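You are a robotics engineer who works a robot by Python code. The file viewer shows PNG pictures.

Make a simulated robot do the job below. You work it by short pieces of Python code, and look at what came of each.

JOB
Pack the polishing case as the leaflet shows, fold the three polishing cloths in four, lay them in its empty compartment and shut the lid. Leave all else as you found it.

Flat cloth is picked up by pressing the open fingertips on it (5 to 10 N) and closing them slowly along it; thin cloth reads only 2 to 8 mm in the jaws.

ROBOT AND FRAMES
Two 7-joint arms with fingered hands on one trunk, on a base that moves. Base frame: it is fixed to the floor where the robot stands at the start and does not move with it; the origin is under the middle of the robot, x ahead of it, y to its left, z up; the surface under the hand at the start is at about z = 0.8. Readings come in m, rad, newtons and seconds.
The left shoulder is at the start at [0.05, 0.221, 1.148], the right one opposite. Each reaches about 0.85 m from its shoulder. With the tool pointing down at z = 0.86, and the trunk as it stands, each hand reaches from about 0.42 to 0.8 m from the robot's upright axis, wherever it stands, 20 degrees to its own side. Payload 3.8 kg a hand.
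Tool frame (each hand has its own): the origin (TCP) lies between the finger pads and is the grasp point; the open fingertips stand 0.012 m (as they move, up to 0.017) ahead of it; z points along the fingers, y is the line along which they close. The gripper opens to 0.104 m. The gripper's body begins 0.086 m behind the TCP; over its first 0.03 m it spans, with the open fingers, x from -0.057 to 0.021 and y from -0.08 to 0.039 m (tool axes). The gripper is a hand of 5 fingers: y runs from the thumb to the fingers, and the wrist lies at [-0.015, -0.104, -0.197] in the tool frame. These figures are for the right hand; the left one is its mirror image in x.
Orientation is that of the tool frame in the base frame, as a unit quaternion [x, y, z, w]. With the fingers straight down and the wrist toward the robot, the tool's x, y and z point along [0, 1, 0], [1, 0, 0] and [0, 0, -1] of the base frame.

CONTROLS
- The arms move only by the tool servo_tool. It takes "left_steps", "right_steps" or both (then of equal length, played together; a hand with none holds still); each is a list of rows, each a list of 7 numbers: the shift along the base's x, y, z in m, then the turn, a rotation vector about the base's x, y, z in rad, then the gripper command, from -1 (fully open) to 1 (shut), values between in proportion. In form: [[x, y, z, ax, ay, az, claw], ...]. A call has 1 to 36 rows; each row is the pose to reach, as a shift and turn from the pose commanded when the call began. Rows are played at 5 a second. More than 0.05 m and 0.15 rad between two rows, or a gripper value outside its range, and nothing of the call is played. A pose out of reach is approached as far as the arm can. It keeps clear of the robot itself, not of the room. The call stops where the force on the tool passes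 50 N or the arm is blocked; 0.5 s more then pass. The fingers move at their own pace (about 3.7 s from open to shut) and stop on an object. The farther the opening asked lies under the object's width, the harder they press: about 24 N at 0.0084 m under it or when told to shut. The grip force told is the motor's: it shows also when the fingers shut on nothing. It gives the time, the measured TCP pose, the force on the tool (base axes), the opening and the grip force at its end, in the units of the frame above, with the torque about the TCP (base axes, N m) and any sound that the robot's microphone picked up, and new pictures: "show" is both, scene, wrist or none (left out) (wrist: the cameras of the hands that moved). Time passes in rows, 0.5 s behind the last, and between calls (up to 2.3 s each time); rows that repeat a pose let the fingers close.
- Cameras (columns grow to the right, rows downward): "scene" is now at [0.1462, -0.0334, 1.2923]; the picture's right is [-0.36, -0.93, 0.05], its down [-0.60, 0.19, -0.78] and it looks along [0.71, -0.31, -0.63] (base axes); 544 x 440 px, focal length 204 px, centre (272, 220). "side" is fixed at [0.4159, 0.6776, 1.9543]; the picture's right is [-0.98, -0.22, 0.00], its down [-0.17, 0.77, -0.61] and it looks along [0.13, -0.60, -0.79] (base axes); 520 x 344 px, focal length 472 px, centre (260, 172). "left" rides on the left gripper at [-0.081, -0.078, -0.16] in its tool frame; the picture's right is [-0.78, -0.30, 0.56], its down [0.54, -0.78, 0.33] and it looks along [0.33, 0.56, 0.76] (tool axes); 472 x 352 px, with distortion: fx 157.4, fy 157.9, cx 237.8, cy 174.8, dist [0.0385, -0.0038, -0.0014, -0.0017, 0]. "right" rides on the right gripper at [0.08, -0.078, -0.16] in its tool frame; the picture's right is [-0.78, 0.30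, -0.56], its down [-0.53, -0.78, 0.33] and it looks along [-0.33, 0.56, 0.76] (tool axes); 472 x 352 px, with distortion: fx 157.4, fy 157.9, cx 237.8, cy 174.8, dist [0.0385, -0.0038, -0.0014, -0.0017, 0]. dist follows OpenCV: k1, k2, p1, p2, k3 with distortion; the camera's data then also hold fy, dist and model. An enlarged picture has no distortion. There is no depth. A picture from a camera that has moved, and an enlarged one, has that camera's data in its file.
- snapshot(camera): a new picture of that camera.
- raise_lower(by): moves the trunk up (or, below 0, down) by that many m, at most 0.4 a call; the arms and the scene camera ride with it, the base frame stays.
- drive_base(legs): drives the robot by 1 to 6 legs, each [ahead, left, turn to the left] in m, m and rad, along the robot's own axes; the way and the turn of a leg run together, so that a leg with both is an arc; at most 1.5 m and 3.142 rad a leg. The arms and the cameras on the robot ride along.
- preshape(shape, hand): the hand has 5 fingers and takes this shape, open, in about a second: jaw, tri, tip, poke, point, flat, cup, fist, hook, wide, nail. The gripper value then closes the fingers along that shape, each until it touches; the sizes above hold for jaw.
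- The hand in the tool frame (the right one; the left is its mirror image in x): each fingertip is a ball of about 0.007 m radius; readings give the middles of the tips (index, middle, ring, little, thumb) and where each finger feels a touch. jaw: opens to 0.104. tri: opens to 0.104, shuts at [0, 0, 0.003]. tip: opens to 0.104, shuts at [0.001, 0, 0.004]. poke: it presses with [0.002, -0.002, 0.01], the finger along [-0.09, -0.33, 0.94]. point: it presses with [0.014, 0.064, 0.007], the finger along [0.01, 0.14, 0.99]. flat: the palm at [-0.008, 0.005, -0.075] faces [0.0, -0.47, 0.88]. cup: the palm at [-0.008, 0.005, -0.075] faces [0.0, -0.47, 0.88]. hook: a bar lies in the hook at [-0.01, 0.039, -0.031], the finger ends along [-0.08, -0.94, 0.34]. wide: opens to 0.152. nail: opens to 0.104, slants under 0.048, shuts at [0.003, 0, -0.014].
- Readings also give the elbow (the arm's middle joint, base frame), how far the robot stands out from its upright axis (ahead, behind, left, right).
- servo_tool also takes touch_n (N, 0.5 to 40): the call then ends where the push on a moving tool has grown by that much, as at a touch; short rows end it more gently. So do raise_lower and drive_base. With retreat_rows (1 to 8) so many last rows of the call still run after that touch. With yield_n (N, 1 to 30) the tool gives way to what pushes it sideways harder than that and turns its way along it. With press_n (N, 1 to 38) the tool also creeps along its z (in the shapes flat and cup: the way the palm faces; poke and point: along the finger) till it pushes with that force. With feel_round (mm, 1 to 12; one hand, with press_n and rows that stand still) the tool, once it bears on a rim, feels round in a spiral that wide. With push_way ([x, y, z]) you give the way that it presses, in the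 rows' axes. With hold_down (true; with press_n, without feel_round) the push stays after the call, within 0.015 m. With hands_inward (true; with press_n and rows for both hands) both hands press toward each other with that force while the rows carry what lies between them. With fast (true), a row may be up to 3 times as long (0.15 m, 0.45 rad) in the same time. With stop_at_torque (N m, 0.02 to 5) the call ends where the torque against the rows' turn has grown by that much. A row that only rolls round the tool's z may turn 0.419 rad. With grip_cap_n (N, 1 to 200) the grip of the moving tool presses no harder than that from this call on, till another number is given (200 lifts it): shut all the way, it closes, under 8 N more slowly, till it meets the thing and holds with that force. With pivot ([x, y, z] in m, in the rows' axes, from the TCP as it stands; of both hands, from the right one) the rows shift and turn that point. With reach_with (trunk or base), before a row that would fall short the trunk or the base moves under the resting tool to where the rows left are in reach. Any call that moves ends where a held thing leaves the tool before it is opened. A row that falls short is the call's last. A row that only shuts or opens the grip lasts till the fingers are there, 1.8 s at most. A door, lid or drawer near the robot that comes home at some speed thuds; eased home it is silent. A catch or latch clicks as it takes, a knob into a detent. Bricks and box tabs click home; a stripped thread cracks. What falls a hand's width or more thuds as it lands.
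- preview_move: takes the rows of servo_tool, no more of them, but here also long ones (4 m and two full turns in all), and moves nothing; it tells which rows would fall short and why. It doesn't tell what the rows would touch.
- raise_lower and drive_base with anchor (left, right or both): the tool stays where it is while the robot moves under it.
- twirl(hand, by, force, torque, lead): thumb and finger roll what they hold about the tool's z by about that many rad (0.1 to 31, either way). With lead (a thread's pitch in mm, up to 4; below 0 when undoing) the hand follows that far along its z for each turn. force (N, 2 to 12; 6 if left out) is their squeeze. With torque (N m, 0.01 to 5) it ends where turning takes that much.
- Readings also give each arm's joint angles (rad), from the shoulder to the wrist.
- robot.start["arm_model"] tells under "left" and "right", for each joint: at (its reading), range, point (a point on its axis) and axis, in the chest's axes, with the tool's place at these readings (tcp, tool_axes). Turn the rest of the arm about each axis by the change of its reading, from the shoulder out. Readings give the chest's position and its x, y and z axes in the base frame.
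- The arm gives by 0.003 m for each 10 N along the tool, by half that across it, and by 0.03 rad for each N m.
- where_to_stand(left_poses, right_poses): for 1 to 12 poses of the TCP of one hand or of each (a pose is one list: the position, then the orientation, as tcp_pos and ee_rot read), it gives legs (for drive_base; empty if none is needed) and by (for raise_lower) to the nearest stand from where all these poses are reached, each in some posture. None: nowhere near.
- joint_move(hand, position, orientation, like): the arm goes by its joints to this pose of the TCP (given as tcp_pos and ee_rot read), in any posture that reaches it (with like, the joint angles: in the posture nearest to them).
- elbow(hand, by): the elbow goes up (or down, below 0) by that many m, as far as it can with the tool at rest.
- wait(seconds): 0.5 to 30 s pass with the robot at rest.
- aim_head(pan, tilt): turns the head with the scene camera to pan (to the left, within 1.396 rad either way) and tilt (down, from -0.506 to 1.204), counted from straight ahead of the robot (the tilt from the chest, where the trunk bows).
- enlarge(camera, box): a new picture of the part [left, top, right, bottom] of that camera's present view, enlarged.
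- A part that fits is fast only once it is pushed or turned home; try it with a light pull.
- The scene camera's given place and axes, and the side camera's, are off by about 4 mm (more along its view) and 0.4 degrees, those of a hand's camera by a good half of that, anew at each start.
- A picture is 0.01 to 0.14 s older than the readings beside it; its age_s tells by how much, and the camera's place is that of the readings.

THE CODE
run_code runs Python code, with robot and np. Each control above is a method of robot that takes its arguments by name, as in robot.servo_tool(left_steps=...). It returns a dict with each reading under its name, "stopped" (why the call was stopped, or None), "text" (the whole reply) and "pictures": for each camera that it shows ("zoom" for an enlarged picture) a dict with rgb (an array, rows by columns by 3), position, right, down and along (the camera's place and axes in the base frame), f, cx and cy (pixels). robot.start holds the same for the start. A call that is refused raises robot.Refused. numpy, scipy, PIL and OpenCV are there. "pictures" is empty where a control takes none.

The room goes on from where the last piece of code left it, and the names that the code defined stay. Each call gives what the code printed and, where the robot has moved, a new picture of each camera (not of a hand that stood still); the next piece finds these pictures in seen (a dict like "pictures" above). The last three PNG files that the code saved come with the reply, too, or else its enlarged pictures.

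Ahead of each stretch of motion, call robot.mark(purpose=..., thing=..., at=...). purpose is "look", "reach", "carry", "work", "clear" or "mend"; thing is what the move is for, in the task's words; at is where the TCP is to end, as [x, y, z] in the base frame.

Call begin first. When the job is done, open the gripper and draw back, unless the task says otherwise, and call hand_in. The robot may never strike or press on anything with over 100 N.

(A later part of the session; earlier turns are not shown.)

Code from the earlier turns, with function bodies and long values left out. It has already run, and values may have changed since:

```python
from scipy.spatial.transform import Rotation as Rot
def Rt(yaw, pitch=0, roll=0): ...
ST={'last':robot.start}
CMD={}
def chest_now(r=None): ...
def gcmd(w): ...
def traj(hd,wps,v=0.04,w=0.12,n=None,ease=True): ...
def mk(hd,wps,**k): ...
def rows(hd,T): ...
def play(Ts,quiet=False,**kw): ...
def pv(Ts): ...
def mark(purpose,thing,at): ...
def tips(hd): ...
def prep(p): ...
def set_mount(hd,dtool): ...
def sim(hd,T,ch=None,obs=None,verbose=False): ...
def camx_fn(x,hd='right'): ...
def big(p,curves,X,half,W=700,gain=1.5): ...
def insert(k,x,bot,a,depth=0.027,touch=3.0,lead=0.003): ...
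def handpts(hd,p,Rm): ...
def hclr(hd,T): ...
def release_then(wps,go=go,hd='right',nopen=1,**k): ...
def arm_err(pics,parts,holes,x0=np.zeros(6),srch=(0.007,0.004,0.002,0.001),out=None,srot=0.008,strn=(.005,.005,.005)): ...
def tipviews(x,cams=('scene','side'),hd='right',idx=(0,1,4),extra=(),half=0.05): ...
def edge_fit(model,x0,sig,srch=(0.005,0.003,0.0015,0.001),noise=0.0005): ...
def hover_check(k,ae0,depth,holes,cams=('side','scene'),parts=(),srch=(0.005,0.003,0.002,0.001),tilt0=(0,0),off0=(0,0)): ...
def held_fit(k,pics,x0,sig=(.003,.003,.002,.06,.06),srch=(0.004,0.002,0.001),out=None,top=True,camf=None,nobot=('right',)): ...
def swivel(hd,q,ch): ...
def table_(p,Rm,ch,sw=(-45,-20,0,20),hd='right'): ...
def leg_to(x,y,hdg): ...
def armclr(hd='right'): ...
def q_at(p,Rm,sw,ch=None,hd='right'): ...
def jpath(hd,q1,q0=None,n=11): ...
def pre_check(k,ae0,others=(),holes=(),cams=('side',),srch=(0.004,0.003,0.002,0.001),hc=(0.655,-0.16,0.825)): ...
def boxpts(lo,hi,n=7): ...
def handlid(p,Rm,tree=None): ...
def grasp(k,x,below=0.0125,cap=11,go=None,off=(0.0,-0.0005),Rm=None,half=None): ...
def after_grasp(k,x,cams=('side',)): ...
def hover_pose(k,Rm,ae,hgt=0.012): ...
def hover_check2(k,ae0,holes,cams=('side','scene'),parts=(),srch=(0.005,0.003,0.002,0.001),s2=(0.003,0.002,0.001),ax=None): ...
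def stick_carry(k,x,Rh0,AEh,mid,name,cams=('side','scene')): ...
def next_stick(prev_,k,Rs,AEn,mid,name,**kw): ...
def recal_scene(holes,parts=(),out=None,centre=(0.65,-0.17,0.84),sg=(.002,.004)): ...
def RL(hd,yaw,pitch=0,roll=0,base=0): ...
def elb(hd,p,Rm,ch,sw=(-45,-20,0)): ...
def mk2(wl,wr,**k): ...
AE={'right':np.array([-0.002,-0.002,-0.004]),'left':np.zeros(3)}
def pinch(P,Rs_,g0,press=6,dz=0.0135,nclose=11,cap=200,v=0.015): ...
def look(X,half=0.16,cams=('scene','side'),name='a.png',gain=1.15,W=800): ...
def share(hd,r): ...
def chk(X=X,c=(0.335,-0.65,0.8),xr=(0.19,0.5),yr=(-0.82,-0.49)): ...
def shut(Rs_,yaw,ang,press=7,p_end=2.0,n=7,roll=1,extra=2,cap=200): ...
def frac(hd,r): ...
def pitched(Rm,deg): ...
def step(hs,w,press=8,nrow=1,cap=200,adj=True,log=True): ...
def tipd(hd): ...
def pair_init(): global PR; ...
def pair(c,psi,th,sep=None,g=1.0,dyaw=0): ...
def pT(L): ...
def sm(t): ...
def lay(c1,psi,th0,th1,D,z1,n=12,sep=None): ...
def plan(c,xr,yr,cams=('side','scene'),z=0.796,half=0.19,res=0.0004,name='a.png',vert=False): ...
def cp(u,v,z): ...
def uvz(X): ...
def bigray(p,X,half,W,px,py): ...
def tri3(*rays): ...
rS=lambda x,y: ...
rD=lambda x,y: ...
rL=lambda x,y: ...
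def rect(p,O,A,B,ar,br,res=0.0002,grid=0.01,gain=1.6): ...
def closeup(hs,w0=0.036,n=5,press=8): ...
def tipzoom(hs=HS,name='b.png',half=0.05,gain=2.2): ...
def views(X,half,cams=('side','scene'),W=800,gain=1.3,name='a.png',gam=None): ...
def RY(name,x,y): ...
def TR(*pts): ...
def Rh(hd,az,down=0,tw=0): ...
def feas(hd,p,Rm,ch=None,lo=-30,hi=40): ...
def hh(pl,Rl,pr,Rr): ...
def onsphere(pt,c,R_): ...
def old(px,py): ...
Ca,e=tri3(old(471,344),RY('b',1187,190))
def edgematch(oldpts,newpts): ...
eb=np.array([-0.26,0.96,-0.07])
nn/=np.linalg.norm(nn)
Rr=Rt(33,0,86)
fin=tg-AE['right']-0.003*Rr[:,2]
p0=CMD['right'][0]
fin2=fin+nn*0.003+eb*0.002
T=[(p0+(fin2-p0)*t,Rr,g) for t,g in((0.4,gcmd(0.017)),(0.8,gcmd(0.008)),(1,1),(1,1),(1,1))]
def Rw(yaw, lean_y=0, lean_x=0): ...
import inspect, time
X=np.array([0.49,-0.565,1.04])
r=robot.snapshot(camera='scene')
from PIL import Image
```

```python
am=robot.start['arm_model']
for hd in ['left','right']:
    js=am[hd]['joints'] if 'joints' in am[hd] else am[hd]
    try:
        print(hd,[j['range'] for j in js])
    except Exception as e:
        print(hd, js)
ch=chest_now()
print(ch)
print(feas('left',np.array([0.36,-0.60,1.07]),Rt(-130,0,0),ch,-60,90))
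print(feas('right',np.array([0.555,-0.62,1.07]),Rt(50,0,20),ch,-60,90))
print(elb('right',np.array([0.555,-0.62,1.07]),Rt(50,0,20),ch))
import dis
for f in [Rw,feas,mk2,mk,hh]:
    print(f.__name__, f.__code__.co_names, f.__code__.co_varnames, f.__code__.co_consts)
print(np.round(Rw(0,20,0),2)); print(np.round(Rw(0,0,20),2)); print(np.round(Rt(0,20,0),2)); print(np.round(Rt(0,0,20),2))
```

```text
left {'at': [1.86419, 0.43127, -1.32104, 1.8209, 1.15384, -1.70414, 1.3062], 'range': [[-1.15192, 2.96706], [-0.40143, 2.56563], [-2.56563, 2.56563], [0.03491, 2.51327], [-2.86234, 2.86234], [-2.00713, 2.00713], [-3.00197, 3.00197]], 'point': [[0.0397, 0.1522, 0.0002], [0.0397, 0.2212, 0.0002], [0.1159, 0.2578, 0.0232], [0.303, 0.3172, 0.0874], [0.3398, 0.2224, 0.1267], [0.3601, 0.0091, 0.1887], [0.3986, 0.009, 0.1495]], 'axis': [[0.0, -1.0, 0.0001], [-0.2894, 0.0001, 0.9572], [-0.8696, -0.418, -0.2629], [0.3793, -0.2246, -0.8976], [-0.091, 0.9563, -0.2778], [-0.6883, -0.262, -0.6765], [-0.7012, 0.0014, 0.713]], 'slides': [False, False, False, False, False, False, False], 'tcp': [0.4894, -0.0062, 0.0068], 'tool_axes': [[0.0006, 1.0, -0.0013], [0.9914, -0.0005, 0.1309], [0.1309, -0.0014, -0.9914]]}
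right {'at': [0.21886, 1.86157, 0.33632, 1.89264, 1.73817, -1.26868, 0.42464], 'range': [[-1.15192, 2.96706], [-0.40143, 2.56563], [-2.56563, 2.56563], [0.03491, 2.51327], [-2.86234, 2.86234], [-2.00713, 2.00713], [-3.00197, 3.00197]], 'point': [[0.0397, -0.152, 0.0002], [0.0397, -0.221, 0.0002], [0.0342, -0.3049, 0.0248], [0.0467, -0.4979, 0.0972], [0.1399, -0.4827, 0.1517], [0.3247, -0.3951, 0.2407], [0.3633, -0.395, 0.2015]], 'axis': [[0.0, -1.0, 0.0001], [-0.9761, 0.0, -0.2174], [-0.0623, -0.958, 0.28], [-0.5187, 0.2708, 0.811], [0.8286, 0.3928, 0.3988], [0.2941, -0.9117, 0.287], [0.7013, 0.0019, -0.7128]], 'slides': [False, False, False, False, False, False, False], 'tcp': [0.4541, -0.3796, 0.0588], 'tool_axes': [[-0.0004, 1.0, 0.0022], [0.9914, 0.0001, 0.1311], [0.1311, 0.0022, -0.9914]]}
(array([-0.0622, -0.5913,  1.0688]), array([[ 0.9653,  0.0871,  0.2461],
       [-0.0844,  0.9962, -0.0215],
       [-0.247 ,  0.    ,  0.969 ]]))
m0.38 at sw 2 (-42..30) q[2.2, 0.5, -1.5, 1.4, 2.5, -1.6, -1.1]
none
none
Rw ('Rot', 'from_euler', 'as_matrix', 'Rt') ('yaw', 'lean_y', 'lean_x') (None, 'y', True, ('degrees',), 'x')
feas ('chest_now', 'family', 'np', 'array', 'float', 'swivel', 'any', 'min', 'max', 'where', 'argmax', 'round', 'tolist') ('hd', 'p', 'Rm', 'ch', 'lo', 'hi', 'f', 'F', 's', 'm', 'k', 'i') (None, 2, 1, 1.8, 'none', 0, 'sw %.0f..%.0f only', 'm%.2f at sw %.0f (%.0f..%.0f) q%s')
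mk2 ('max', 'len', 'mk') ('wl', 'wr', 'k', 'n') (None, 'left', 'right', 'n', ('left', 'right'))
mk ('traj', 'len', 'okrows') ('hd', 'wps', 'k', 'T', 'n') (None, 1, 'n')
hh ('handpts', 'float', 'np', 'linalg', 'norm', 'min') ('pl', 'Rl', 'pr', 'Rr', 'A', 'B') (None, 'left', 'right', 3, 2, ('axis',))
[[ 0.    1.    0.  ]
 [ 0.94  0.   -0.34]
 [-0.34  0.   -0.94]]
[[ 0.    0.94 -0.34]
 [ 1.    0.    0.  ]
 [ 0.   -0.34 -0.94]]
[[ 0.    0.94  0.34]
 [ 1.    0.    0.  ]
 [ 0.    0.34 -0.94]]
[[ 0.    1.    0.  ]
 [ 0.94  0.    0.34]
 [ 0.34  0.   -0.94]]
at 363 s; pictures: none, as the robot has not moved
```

```python
t0=time.time()
print('LEFT')
for (x,y,z) in [(0.30,-0.57,1.05),(0.30,-0.70,0.93),(0.30,-0.58,0.825)]:
    for yaw in [-160,-190,-215]:
        for pitch in [0,-20,-37]:
            print((x,y,z),yaw,pitch,feas('left',np.array([x,y,z]),Rt(yaw,pitch,0),ch,-40,60))
print('RIGHT')
for (x,y,z) in [(0.51,-0.59,1.05),(0.51,-0.72,0.93),(0.51,-0.60,0.825)]:
    for yaw in [60,84]:
        for pitch in [30,10,-10]:
            print((x,y,z),yaw,pitch,feas('right',np.array([x,y,z]),Rt(yaw,pitch,0),ch,-25,50))
print(time.time()-t0)
```

```text
LEFT
(0.3, -0.57, 1.05) -160 0 m0.23 at sw 11 (-22..30) q[2.3, 0.5, -1.6, 1.6, 2.6, -1.8, -1.5]
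(0.3, -0.57, 1.05) -160 -20 m0.36 at sw 21 (-11..52) q[2.5, 0.5, -1.7, 1.7, 2.5, -1.7, -1.5]
(0.3, -0.57, 1.05) -160 -37 m0.39 at sw 25 (-3..51) q[2.5, 0.5, -1.7, 1.9, 2.2, -1.6, -1.3]
(0.3, -0.57, 1.05) -190 0 m0.06 at sw 30 (19..42) q[2.5, 0.3, -1.9, 1.5, 2.7, -1.9, -2.1]
(0.3, -0.57, 1.05) -190 -20 m0.30 at sw 32 (2..56) q[2.6, 0.5, -1.9, 1.7, 2.6, -1.7, -2.1]
(0.3, -0.57, 1.05) -190 -37 m0.36 at sw 27 (-3..47) q[2.6, 0.6, -1.7, 2.0, 2.3, -1.6, -1.9]
(0.3, -0.57, 1.05) -215 0 m0.02 at sw 55 (55..55) q[2.8, 0.1, -2.2, 1.5, 2.8, -2.0, -2.7]
(0.3, -0.57, 1.05) -215 -20 m0.25 at sw 37 (9..53) q[2.7, 0.4, -1.9, 1.7, 2.5, -1.8, -2.5]
(0.3, -0.57, 1.05) -215 -37 m0.35 at sw 22 (-2..46) q[2.5, 0.6, -1.7, 2.0, 2.2, -1.7, -2.3]
(0.3, -0.7, 0.93) -160 0 m0.45 at sw 9 (-39..38) q[2.0, 0.2, -1.6, 1.4, 2.4, -1.5, -1.5]
(0.3, -0.7, 0.93) -160 -20 m0.56 at sw 20 (-33..56) q[2.2, 0.2, -1.7, 1.6, 2.3, -1.4, -1.4]
(0.3, -0.7, 0.93) -160 -37 m0.51 at sw 19 (-21..76) q[2.2, 0.1, -1.7, 1.7, 1.9, -1.5, -1.2]
(0.3, -0.7, 0.93) -190 0 m0.25 at sw 27 (-5..46) q[2.2, -0.0, -1.9, 1.2, 2.6, -1.8, -2.1]
(0.3, -0.7, 0.93) -190 -20 m0.49 at sw 27 (-15..62) q[2.3, 0.1, -1.8, 1.5, 2.3, -1.5, -1.9]
(0.3, -0.7, 0.93) -190 -37 m0.56 at sw 22 (-23..76) q[2.3, 0.2, -1.7, 1.8, 2.0, -1.4, -1.7]
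(0.3, -0.7, 0.93) -215 0 m0.14 at sw 44 (24..58) q[2.3, -0.2, -2.1, 1.1, 2.7, -1.9, -2.6]
(0.3, -0.7, 0.93) -215 -20 m0.42 at sw 38 (-10..68) q[2.4, 0.0, -1.9, 1.5, 2.4, -1.5, -2.4]
(0.3, -0.7, 0.93) -215 -37 m0.60 at sw 29 (-17..72) q[2.4, 0.2, -1.8, 1.8, 2.1, -1.4, -2.1]
(0.3, -0.58, 0.825) -160 0 m0.57 at sw 11 (-40..47) q[1.9, 0.6, -1.8, 1.7, 2.3, -1.4, -1.7]
(0.3, -0.58, 0.825) -160 -20 m0.56 at sw 4 (-36..63) q[1.9, 0.6, -1.7, 1.9, 1.9, -1.4, -1.4]
(0.3, -0.58, 0.825) -160 -37 m0.41 at sw -1 (-31..81) q[1.8, 0.5, -1.6, 2.1, 1.5, -1.6, -1.1]
(0.3, -0.58, 0.825) -190 0 m0.44 at sw 24 (-14..58) q[2.1, 0.3, -2.0, 1.6, 2.4, -1.6, -2.2]
(0.3, -0.58, 0.825) -190 -20 m0.58 at sw 19 (-27..69) q[2.1, 0.5, -1.9, 1.9, 2.0, -1.4, -1.9]
(0.3, -0.58, 0.825) -190 -37 m0.34 at sw -5 (-30..80) q[1.7, 0.6, -1.5, 2.2, 1.5, -1.6, -1.7]
(0.3, -0.58, 0.825) -215 0 m0.39 at sw 37 (-3..68) q[2.2, 0.2, -2.2, 1.6, 2.4, -1.6, -2.5]
(0.3, -0.58, 0.825) -215 -20 m0.56 at sw 23 (-18..76) q[2.2, 0.4, -2.0, 1.9, 2.0, -1.4, -2.3]
(0.3, -0.58, 0.825) -215 -37 m0.30 at sw -11 (-30..77) q[1.6, 0.6, -1.4, 2.2, 1.4, -1.7, -2.1]
RIGHT
(0.51, -0.59, 1.05) 60 30 m0.97 at sw -18 (-107..27) q[1.7, 0.6, -1.2, 1.5, 1.7, -0.8, -0.3]
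(0.51, -0.59, 1.05) 60 10 m0.81 at sw 3 (-101..41) q[2.1, 0.4, -1.5, 1.3, 2.0, -1.0, -0.3]
(0.51, -0.59, 1.05) 60 -10 m0.49 at sw 6 (-91..56) q[2.2, 0.1, -1.5, 0.8, 2.0, -1.4, -0.3]
(0.51, -0.59, 1.05) 84 30 none
(0.51, -0.59, 1.05) 84 10 m0.64 at sw -6 (-108..27) q[2.0, 0.2, -1.4, 0.9, 2.2, -1.3, -0.9]
(0.51, -0.59, 1.05) 84 -10 m0.32 at sw 7 (-100..45) q[2.2, -0.1, -1.6, 0.5, 2.1, -1.6, -0.9]
(0.51, -0.72, 0.93) 60 30 m0.93 at sw -24 (-125..16) q[1.3, 0.8, -0.9, 1.6, 1.9, -0.8, -0.7]
(0.51, -0.72, 0.93) 60 10 m1.00 at sw -9 (-118..36) q[1.8, 0.7, -1.3, 1.5, 1.9, -1.0, -0.5]
(0.51, -0.72, 0.93) 60 -10 m0.82 at sw 9 (-91..54) q[2.1, 0.5, -1.7, 1.2, 2.0, -1.2, -0.5]
(0.51, -0.72, 0.93) 84 30 m0.53 at sw -20 (-111..49) q[1.6, 0.6, -1.1, 1.1, 2.3, -1.2, -1.2]
(0.51, -0.72, 0.93) 84 10 m0.70 at sw -10 (-97..28) q[1.8, 0.6, -1.4, 1.1, 2.2, -1.3, -1.1]
(0.51, -0.72, 0.93) 84 -10 m0.66 at sw 10 (-77..48) q[2.1, 0.4, -1.7, 1.0, 2.2, -1.3, -1.0]
(0.51, -0.6, 0.825) 60 30 m0.98 at sw -24 (-114..52) q[1.2, 0.6, -1.1, 1.5, 1.6, -0.6, -0.6]
(0.51, -0.6, 0.825) 60 10 m0.90 at sw -1 (-103..41) q[1.7, 0.5, -1.6, 1.4, 1.7, -0.7, -0.3]
(0.51, -0.6, 0.825) 60 -10 m0.65 at sw -1 (-97..56) q[1.8, 0.3, -1.6, 1.2, 1.7, -1.1, -0.3]
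(0.51, -0.6, 0.825) 84 30 m0.68 at sw -24 (-120..46) q[1.4, 0.4, -1.1, 1.1, 2.2, -1.0, -1.3]
(0.51, -0.6, 0.825) 84 10 m0.75 at sw -6 (-111..30) q[1.7, 0.3, -1.5, 1.1, 2.1, -1.0, -1.0]
(0.51, -0.6, 0.825) 84 -10 m0.56 at sw 1 (-101..50) q[1.8, 0.2, -1.6, 0.9, 1.9, -1.2, -0.8]
8.441956281661987
at 363 s; pictures: none, as the robot has not moved
```

```python
from scipy.spatial.transform import Rotation as Rot, Slerp
fT=np.array([0,0.602,0.799]); fT/=np.linalg.norm(fT)
def rmin(a,b):
    a=a/np.linalg.norm(a); b=b/np.linalg.norm(b); c=np.cross(a,b); s=np.linalg.norm(c)
    return np.zeros(3) if s<1e-9 else c/s*np.arctan2(s,a@b)
def swingroll(R0,R1,sign=0):
    sw=rmin(R0@fT,R1@fT)
    Rm=Rot.from_rotvec(sw).as_matrix()@R0
    rv=Rot.from_matrix(Rm.T@R1).as_rotvec(); ph=rv@fT
    if sign and np.sign(ph)!=sign: ph+=sign*2*np.pi
    return (lambda s,t=None: Rot.from_rotvec(sw*s).as_matrix()@R0@Rot.from_rotvec(fT*ph*(s if t is None else t)).as_matrix()), np.degrees(np.linalg.norm(sw)), np.degrees(ph)
def ang(A,B): return np.degrees(Rot.from_matrix(A.T@B).magnitude())
NL=Rt(-276,0,-17)
for yaw in [-215,-230,-245]:
    for p_,r_ in [(-25,0),(-25,-15),(-35,-15),(-30,-25)]:
        R1=Rt(yaw,p_,r_)
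        print(yaw,p_,r_,'def %.0f'%ang(R1,NL),'flange',np.round(R1@fT,2),'z',np.round(R1[:,2],2),feas('left',np.array([0.305,-0.57,1.05]),R1,ch,-40,60))
T=mk('left',[(CMD['left'][0]+[0,0,0.01],CMD['left'][1],1)]) if False else None
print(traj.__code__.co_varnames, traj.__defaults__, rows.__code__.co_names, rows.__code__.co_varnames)
```

```text
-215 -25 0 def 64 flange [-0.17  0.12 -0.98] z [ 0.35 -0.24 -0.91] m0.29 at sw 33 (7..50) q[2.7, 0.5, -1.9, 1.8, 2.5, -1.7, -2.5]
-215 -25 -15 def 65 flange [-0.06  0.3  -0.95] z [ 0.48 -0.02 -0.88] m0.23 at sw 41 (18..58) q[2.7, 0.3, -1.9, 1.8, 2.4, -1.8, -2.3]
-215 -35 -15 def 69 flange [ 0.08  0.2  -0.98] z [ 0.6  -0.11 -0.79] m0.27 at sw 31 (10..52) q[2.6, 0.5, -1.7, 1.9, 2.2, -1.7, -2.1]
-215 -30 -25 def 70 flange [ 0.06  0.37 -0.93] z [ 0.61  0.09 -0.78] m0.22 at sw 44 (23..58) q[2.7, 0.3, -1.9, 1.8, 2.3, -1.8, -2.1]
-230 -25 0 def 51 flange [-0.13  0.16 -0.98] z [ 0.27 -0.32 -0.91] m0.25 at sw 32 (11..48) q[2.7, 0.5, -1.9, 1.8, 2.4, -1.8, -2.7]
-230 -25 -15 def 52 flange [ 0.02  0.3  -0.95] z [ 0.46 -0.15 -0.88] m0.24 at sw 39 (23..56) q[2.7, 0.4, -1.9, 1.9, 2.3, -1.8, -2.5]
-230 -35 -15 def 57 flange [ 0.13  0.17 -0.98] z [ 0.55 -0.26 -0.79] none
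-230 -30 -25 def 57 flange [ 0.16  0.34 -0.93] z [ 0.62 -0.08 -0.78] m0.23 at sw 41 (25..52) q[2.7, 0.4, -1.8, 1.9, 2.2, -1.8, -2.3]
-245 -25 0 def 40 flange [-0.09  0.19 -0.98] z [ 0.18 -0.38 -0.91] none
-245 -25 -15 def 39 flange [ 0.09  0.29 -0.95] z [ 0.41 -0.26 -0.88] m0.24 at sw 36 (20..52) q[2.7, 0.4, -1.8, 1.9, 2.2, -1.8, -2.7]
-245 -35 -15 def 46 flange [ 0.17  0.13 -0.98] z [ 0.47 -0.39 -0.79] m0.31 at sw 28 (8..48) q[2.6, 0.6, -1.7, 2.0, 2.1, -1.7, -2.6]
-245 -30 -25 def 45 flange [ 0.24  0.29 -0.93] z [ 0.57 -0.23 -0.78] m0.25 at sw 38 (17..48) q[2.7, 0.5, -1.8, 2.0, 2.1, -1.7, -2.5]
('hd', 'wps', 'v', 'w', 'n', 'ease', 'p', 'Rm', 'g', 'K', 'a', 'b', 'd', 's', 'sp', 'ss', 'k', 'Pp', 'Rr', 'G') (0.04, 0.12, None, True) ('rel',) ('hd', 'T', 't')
at 363 s; pictures: none, as the robot has not moved
```

```python
pL0,RL0=CMD['left'][0].copy(),CMD['left'][1].copy(); pR0,RR0=CMD['right'][0].copy(),CMD['right'][1].copy()
RL1=Rt(-228,-32,-5); RR1=Rt(76,12,0)
fl,swl,phl=swingroll(RL0,RL1,+1); fr,swr,phr=swingroll(RR0,RR1)
print('left swing/roll',swl,phl,'right',swr,phr)
pR1=np.array([0.505,-0.585,1.055])
d0=pL0-pR0; el0=np.arctan2(d0[2],np.hypot(d0[0],d0[1])); r0=np.linalg.norm(d0); az0=np.arctan2(d0[1],d0[0])%(2*np.pi)
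print(np.degrees(el0),r0,np.degrees(az0))
def sm_(s): return s*s*(3-2*s)
def stretch(s,r1=0.200):
    e=sm_(s)*0.6+s*0.4
    pr=pR0+(pR1-pR0)*e
    el=el0*(1-e); az=az0+(np.radians(174)-az0)*e; r=r0+(r1-r0)*e
    pl=pr+r*np.array([np.cos(el)*np.cos(az),np.cos(el)*np.sin(az),np.sin(el)])
    return (pl,fl(e,min(1,e*1.0)),1.0),(pr,fr(e),1.0)
N=32
TL=[stretch((k+1)/N)[0] for k in range(N)]; TRr=[stretch((k+1)/N)[1] for k in range(N)]
for k in range(0,N,4):
    print(k,np.round(TL[k][0],3),np.round(TRr[k][0],3),'hh %.3f'%hh(TL[k][0],TL[k][1],TRr[k][0],TRr[k][1]),feas('left',TL[k][0],TL[k][1],ch,-40,60),'|',feas('right',TRr[k][0],TRr[k][1],ch,-25,50))
print('end hh',hh(TL[-1][0],TL[-1][1],TRr[-1][0],TRr[-1][1]))
print(pv({'left':TL,'right':TRr}))
```

```text
left swing/roll 70.59864089070292 142.76298813187103 right 38.85456237375698 -83.6306159408111
76.62743695169269 0.18830467112485186 192.65296578793377
0 [ 0.466 -0.571  1.18 ] [ 0.512 -0.561  0.998] hh 0.137 m0.25 at sw -13 (-76..2) q[2.2, 0.3, -1.3, 0.6, 2.6, -1.8, -0.7] | m0.26 at sw -24 (-124..-12) q[1.5, 0.3, -1.1, 0.9, 2.6, -1.0, 0.1]
4 [ 0.444 -0.576  1.179] [ 0.512 -0.563  1.003] hh 0.125 m0.30 at sw -13 (-69..50) q[2.2, 0.4, -1.3, 0.8, 2.5, -1.7, -0.8] | m0.33 at sw 36 (25..52) q[2.1, 0.3, -2.2, 1.0, -2.5, -1.0, -0.5]
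8 [ 0.414 -0.58   1.174] [ 0.511 -0.566  1.01 ] hh 0.113 m0.34 at sw -7 (-58..15) q[2.3, 0.5, -1.4, 1.1, 2.5, -1.7, -1.0] | m0.47 at sw -24 (-120..56) q[1.6, 0.4, -1.1, 1.0, 2.4, -1.0, -0.0]
12 [ 0.38  -0.582  1.161] [ 0.51  -0.57   1.019] hh 0.110 m0.37 at sw -1 (-46..25) q[2.3, 0.6, -1.4, 1.3, 2.5, -1.6, -1.3] | m0.55 at sw -22 (-120..4) q[1.7, 0.4, -1.2, 1.1, 2.3, -1.1, -0.1]
16 [ 0.35  -0.581  1.14 ] [ 0.508 -0.574  1.028] hh 0.106 m0.38 at sw 10 (-32..36) q[2.5, 0.6, -1.6, 1.5, 2.5, -1.6, -1.6] | m0.72 at sw -24 (-116..12) q[1.7, 0.4, -1.1, 1.1, 2.1, -1.1, -0.2]
20 [ 0.327 -0.576  1.115] [ 0.507 -0.578  1.037] hh 0.097 m0.36 at sw 16 (-19..41) q[2.5, 0.6, -1.6, 1.7, 2.4, -1.6, -1.9] | m0.75 at sw -21 (-111..58) q[1.8, 0.3, -1.1, 1.1, 2.1, -1.1, -0.3]
24 [ 0.313 -0.571  1.088] [ 0.506 -0.581  1.046] hh 0.089 m0.33 at sw 24 (-5..44) q[2.6, 0.6, -1.7, 1.8, 2.4, -1.7, -2.2] | m0.75 at sw -14 (-109..26) q[1.9, 0.3, -1.3, 1.1, 2.1, -1.2, -0.5]
28 [ 0.307 -0.566  1.066] [ 0.505 -0.584  1.052] hh 0.089 m0.31 at sw 28 (3..42) q[2.7, 0.6, -1.8, 1.9, 2.3, -1.7, -2.4] | m0.73 at sw -11 (-106..30) q[2.0, 0.3, -1.3, 1.1, 2.1, -1.2, -0.6]
end hh 0.09006053881061603
every row is in reach
at 363 s; pictures: scene, side
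```

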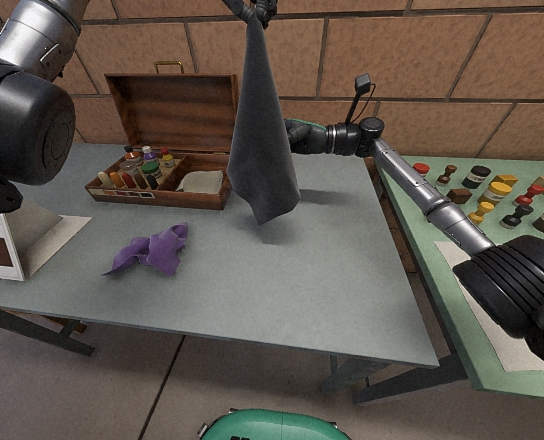

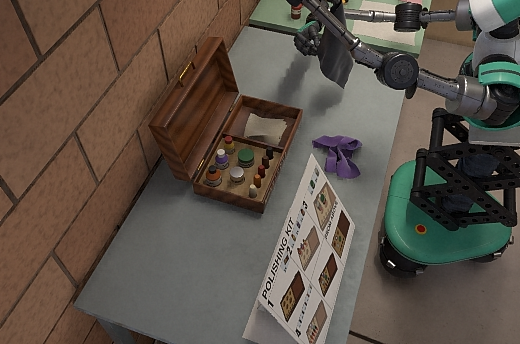

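```python
mark('work','grey polishing cloth: spread it by two corners',TL[-1][0])
r=play({'left':TL[:18],'right':TRr[:18]},grip_cap_n=10)
print(r['left_joint angles'],r['right_joint angles'],r['left_elbow'],r['right_elbow'])
X=np.array([0.44,-0.575,0.99])
views(X,0.2,('side','scene'),W=800,gain=1.5,name='a.png')
views(X,0.2,('left','right'),W=800,gain=1.5,name='b.png')
```

```text
t 367.1 stopped: None
  left [ 0.3432 -0.5806  1.1345] ypr [-155.4   20.2   19.6] F [0.3, -0.8, -0.5] w 0.0065 gf 9.6 q [2.13, 0.52, -1.09, 1.57, 2.16, -1.85, -1.46] elb [0.2538, -0.275, 1.153]
  right [ 0.5081 -0.575   1.0306] ypr [ 49.8 -18.3  35.5] F [-1.0, 0.0, -0.1] w 0.0 gf 9.7 q [1.62, 0.29, -0.91, 1.08, 1.92, -1.21, -0.19] elb [0.2341, -0.9019, 1.0209]
  | left joints allow a turn about the tool's z of: [1.571, -4.363]
  | right joints allow a turn about the tool's z of: [2.094, -0.524]
[2.126, 0.518, -1.089, 1.566, 2.164, -1.847, -1.456] [1.621, 0.293, -0.906, 1.084, 1.92, -1.21, -0.19] [0.2538, -0.275, 1.153] [0.2341, -0.9019, 1.0209]
at 368 s; pictures: scene, right, left, side, a.png, b.png
```

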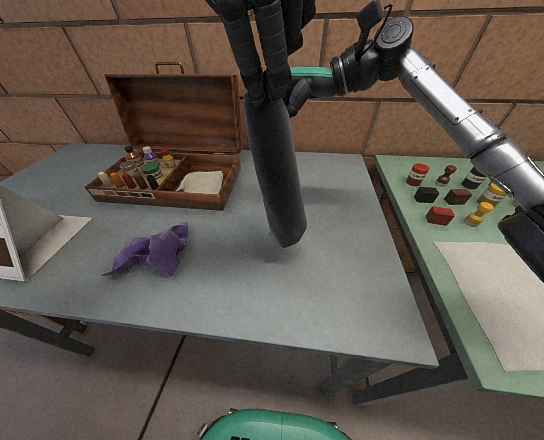

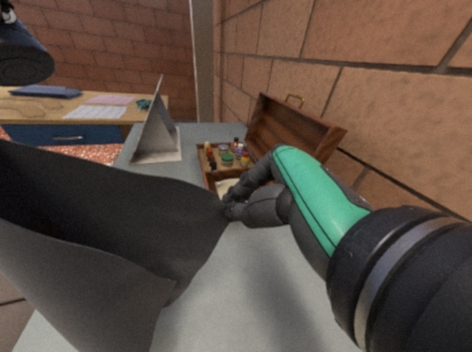

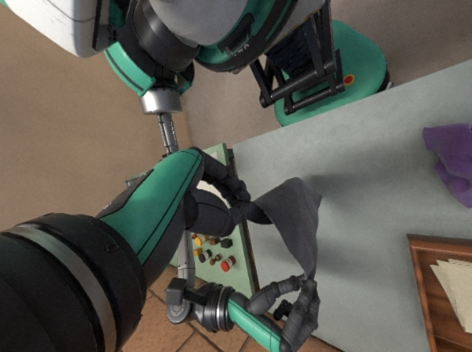

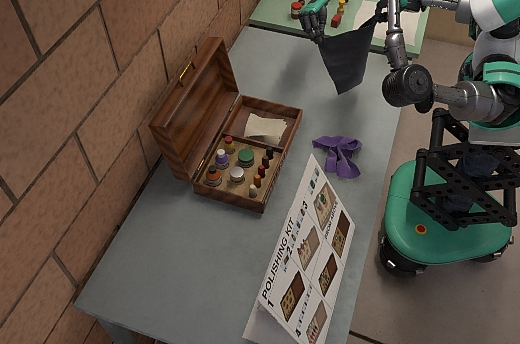

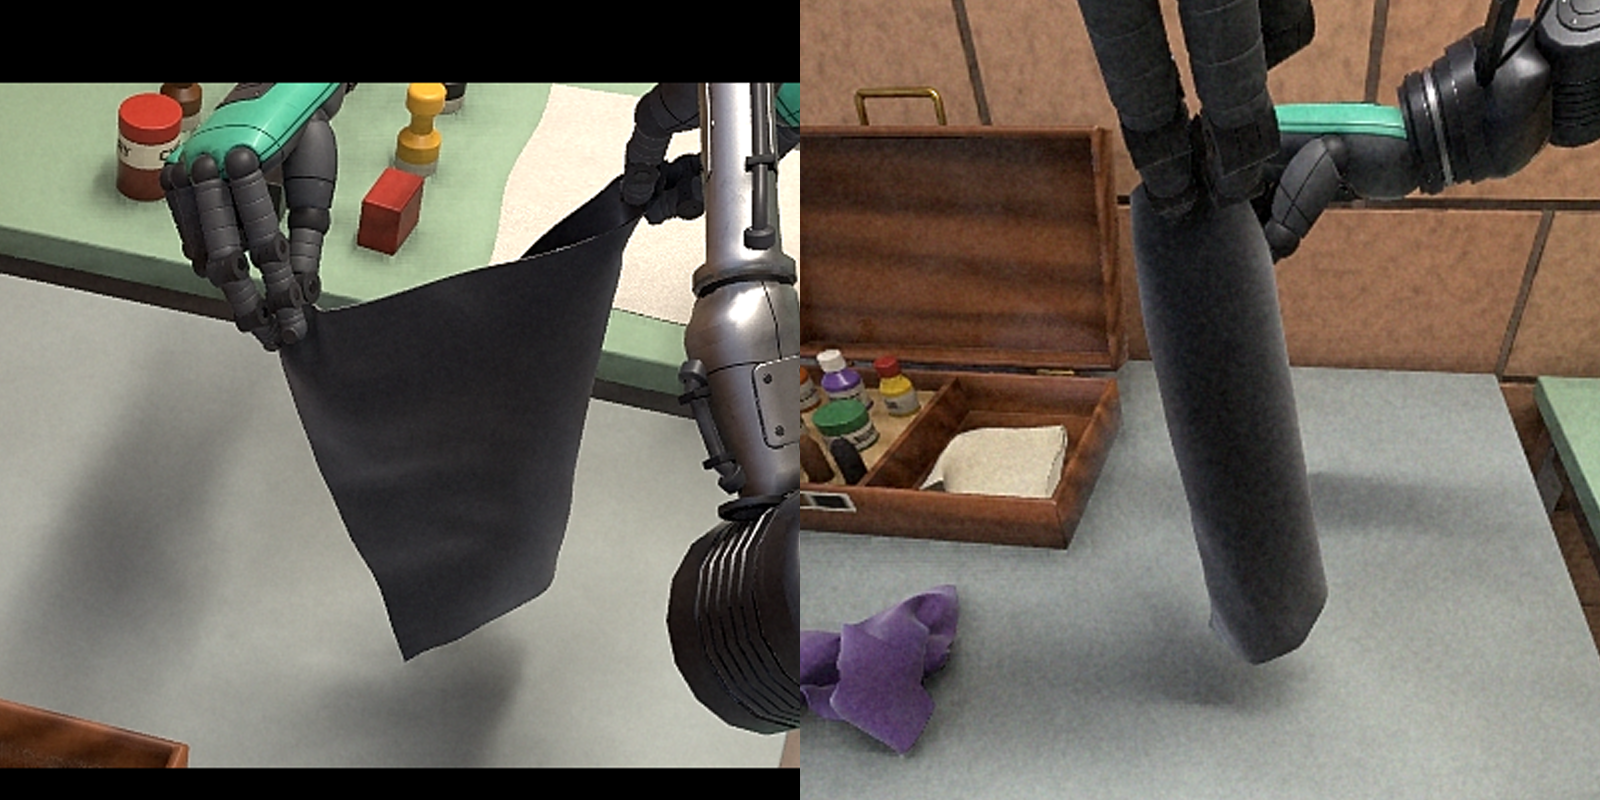

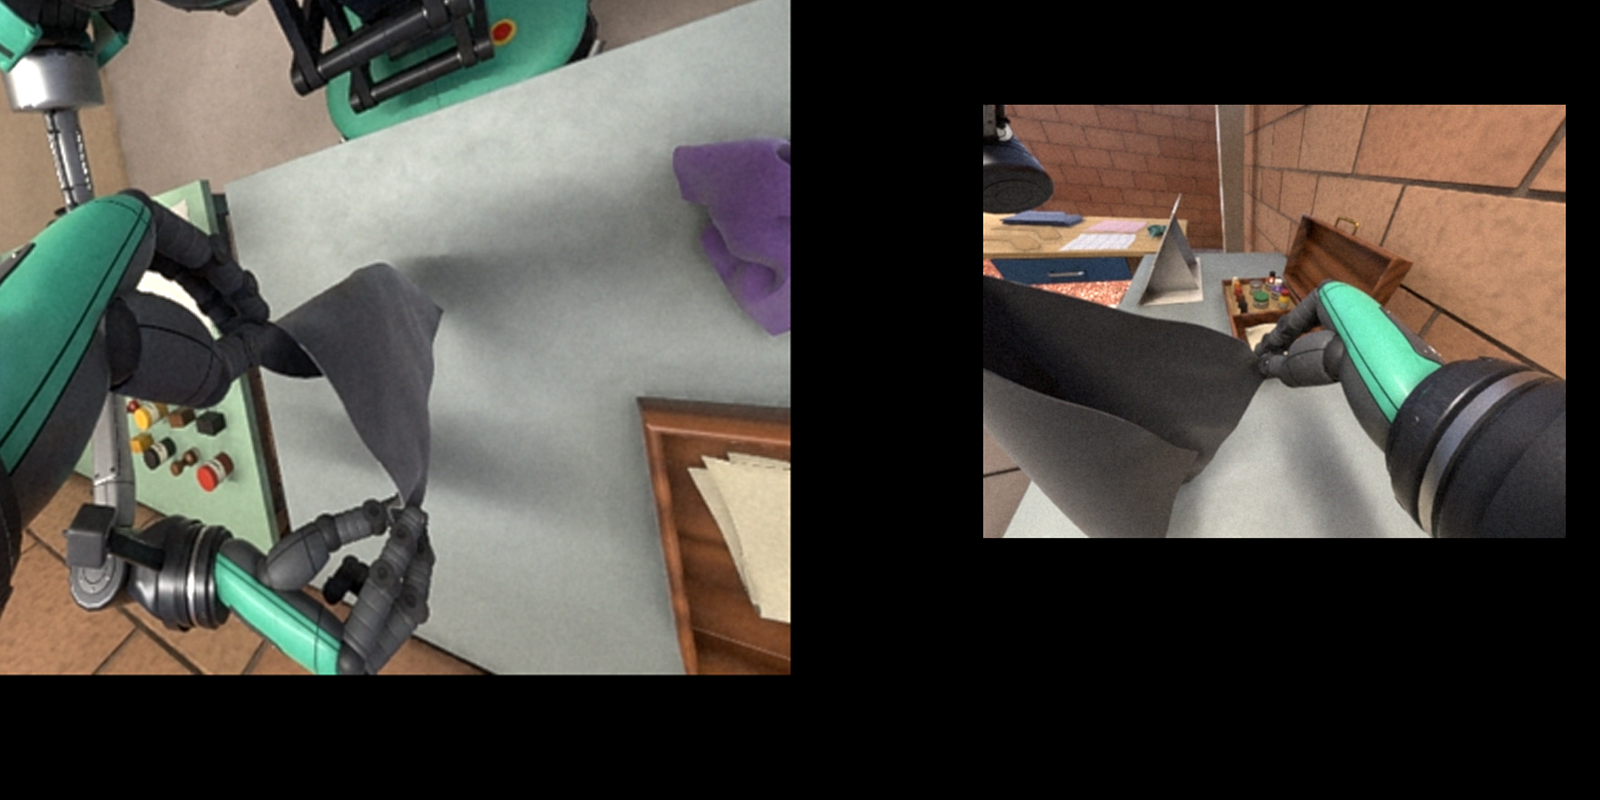

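```python
print(pv({'left':TL[18:],'right':TRr[18:]}))
r=play({'left':TL[18:],'right':TRr[18:]},grip_cap_n=10)
X=np.array([0.41,-0.575,0.94])
views(X,0.2,('side','scene'),W=800,gain=1.5,name='a.png')
views(X,0.2,('left','right'),W=800,gain=1.5,name='b.png')
```

```text
every row is in reach
t 371.3 stopped: None
  left [ 0.3068 -0.5651  1.0551] ypr [132.2  32.1  -4.7] F [0.5, -0.5, -0.2] w 0.0065 gf 10.1 q [2.4, 0.58, -1.51, 1.92, 2.16, -1.86, -2.44] elb [0.2232, -0.2581, 1.2029]
  right [ 0.5053 -0.5851  1.0548] ypr [ 75.7 -12.    0.1] F [-0.4, 0.3, -0.2] w 0.0 gf 10.3 q [1.82, 0.25, -0.99, 1.09, 1.76, -1.36, -0.56] elb [0.241, -0.888, 1.0749]
  | left joints allow a turn about the tool's z of: [0.698, -2.618]
  | right joints allow a turn about the tool's z of: [2.618, -0.524]
at 373 s; pictures: scene, right, left, side, a.png, b.png
```

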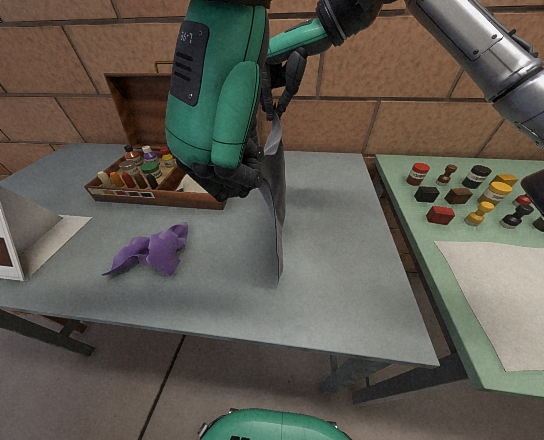

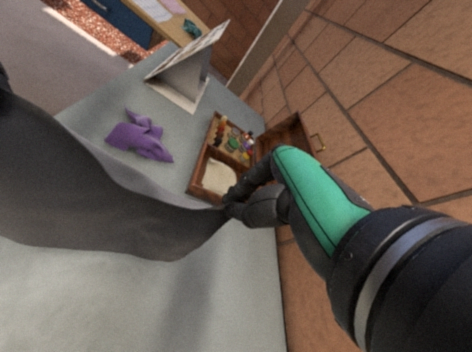

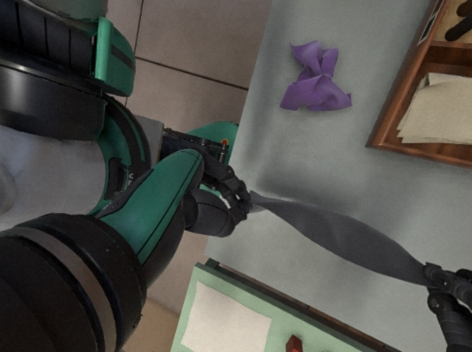

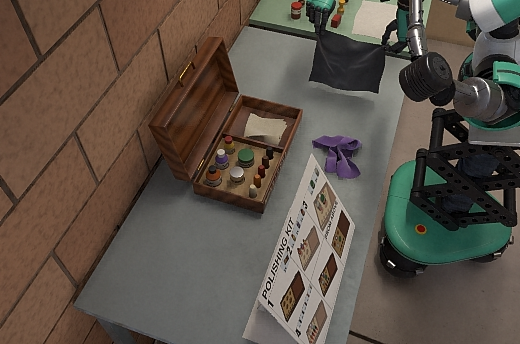

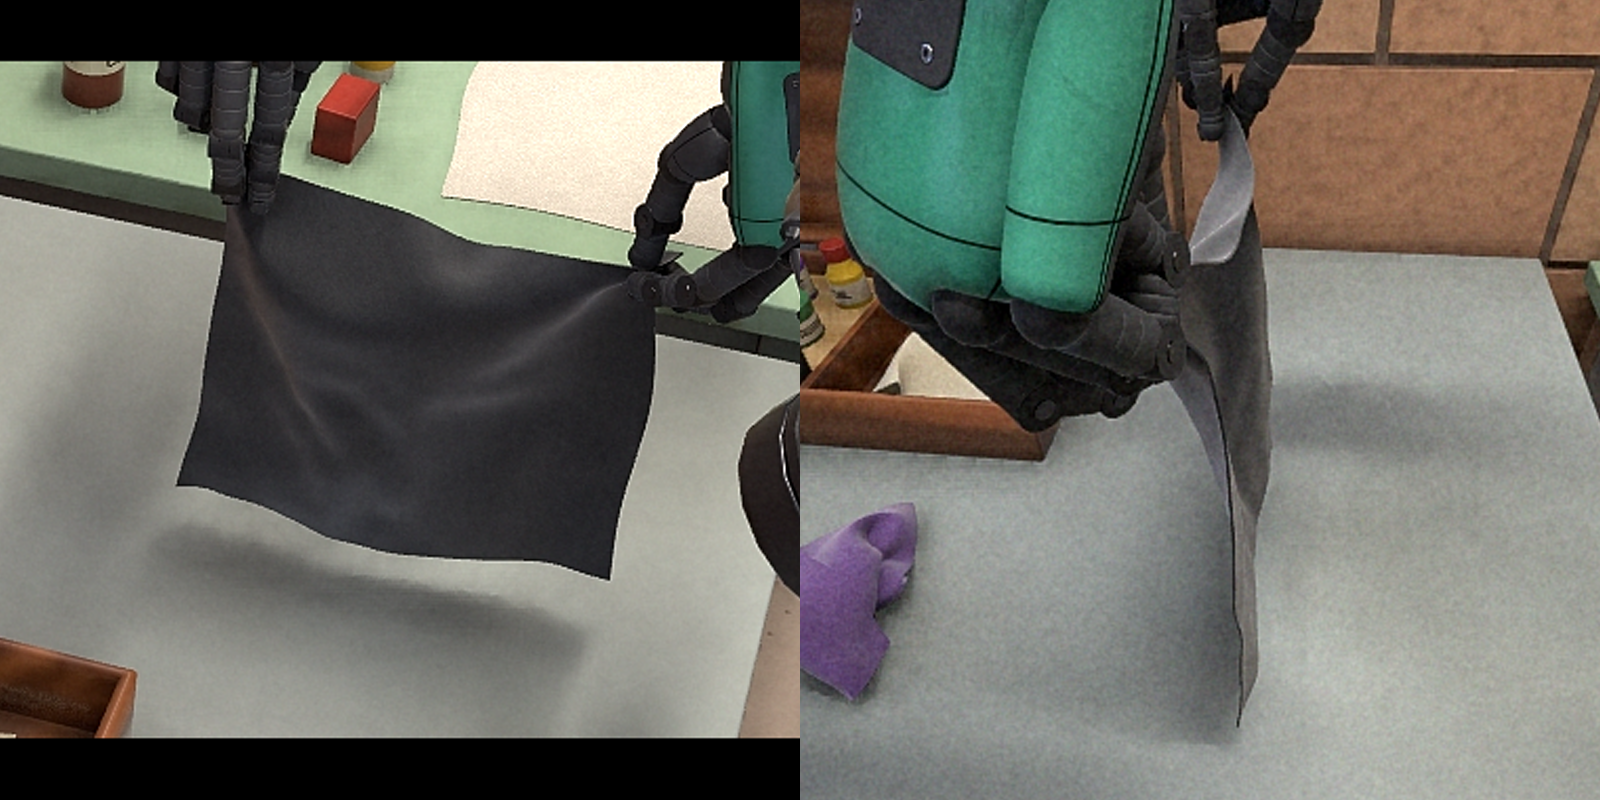

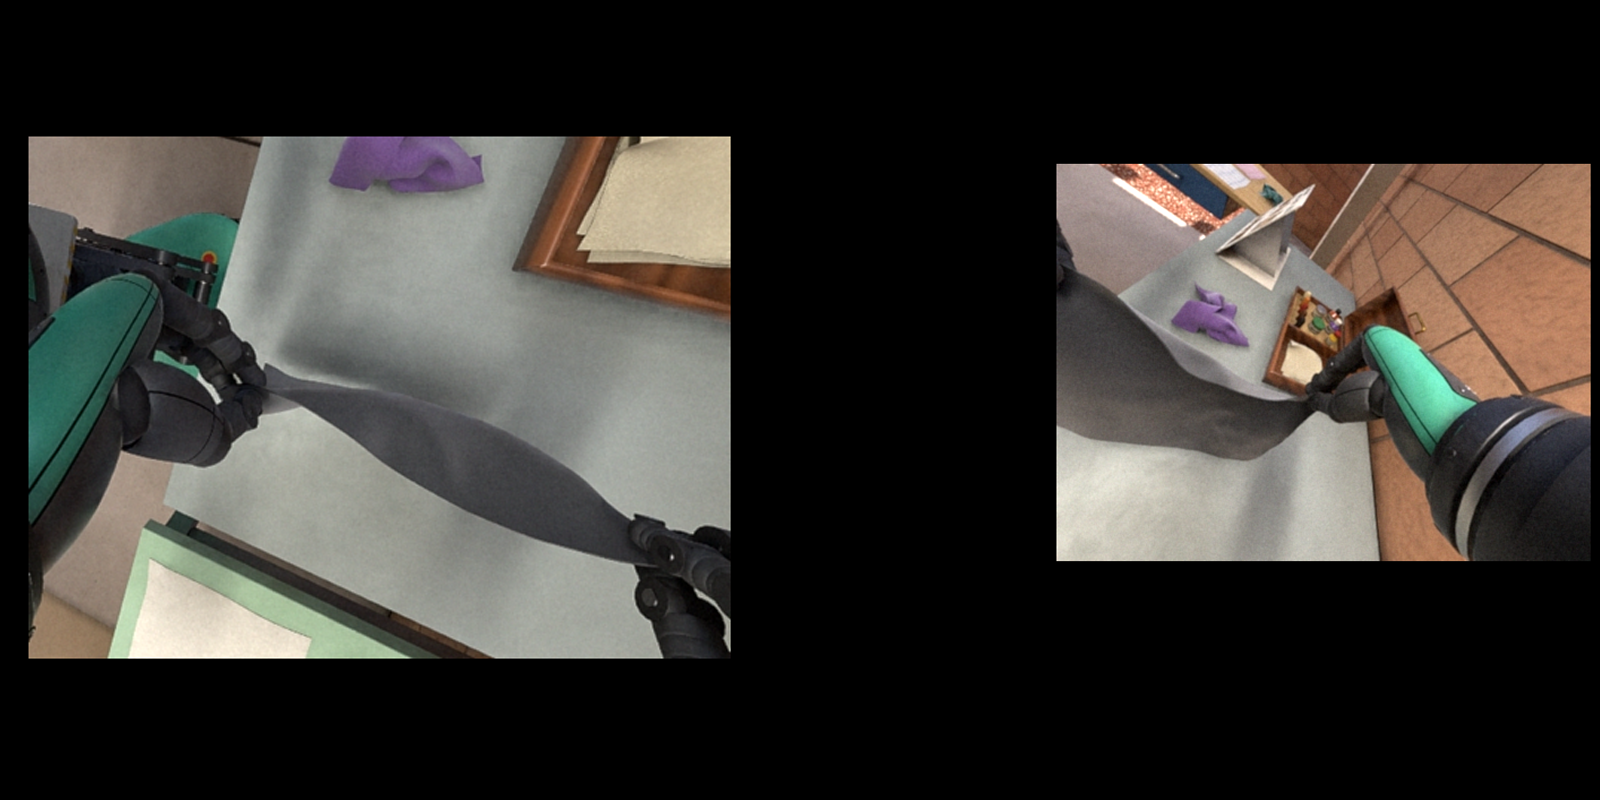

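```python
print(TR(('a',610,579),('a',1239,727),('b',266,365)))
print(TR(('a',177,485),('b',1248,460)))
print(TR(('a',177,485),('a',1272,385)))
print('left tip',TR(('a',682,256),('b',230,370)) if False else '')
print(AE, tips('left'), tips('right'))
views(np.array([0.307,-0.565,1.05]),0.05,('side','left'),W=700,gain=2.0,name='a.png')
views(np.array([0.505,-0.585,1.05]),0.05,('side','right'),W=700,gain=2.0,name='b.png')
views(np.array([0.505,-0.585,1.05]),0.05,('scene','left'),W=700,gain=2.0,name='c.png')
```

```text
(array([ 0.2808, -0.597 ,  0.8222]), np.float64(0.0036))
(array([ 0.522 , -0.6174,  0.8223]), np.float64(0.0027))
(array([ 0.5303, -0.6128,  0.8436]), np.float64(0.014))
left tip 
{'right': array([-0.002, -0.002, -0.004]), 'left': array([-0.0005,  0.0015, -0.003 ])} [[ 0.3088 -0.556   1.049 ]
 [ 0.2969 -0.5672  1.0483]
 [ 0.2648 -0.564   1.1113]
 [ 0.2545 -0.5708  1.1136]
 [ 0.3095 -0.5677  1.0567]] [[ 0.4984 -0.5814  1.051 ]
 [ 0.5126 -0.584   1.0502]
 [ 0.5247 -0.6083  1.1175]
 [ 0.5365 -0.6134  1.1225]
 [ 0.5042 -0.5929  1.0491]]
at 373 s; pictures: a.png, b.png, c.png
```

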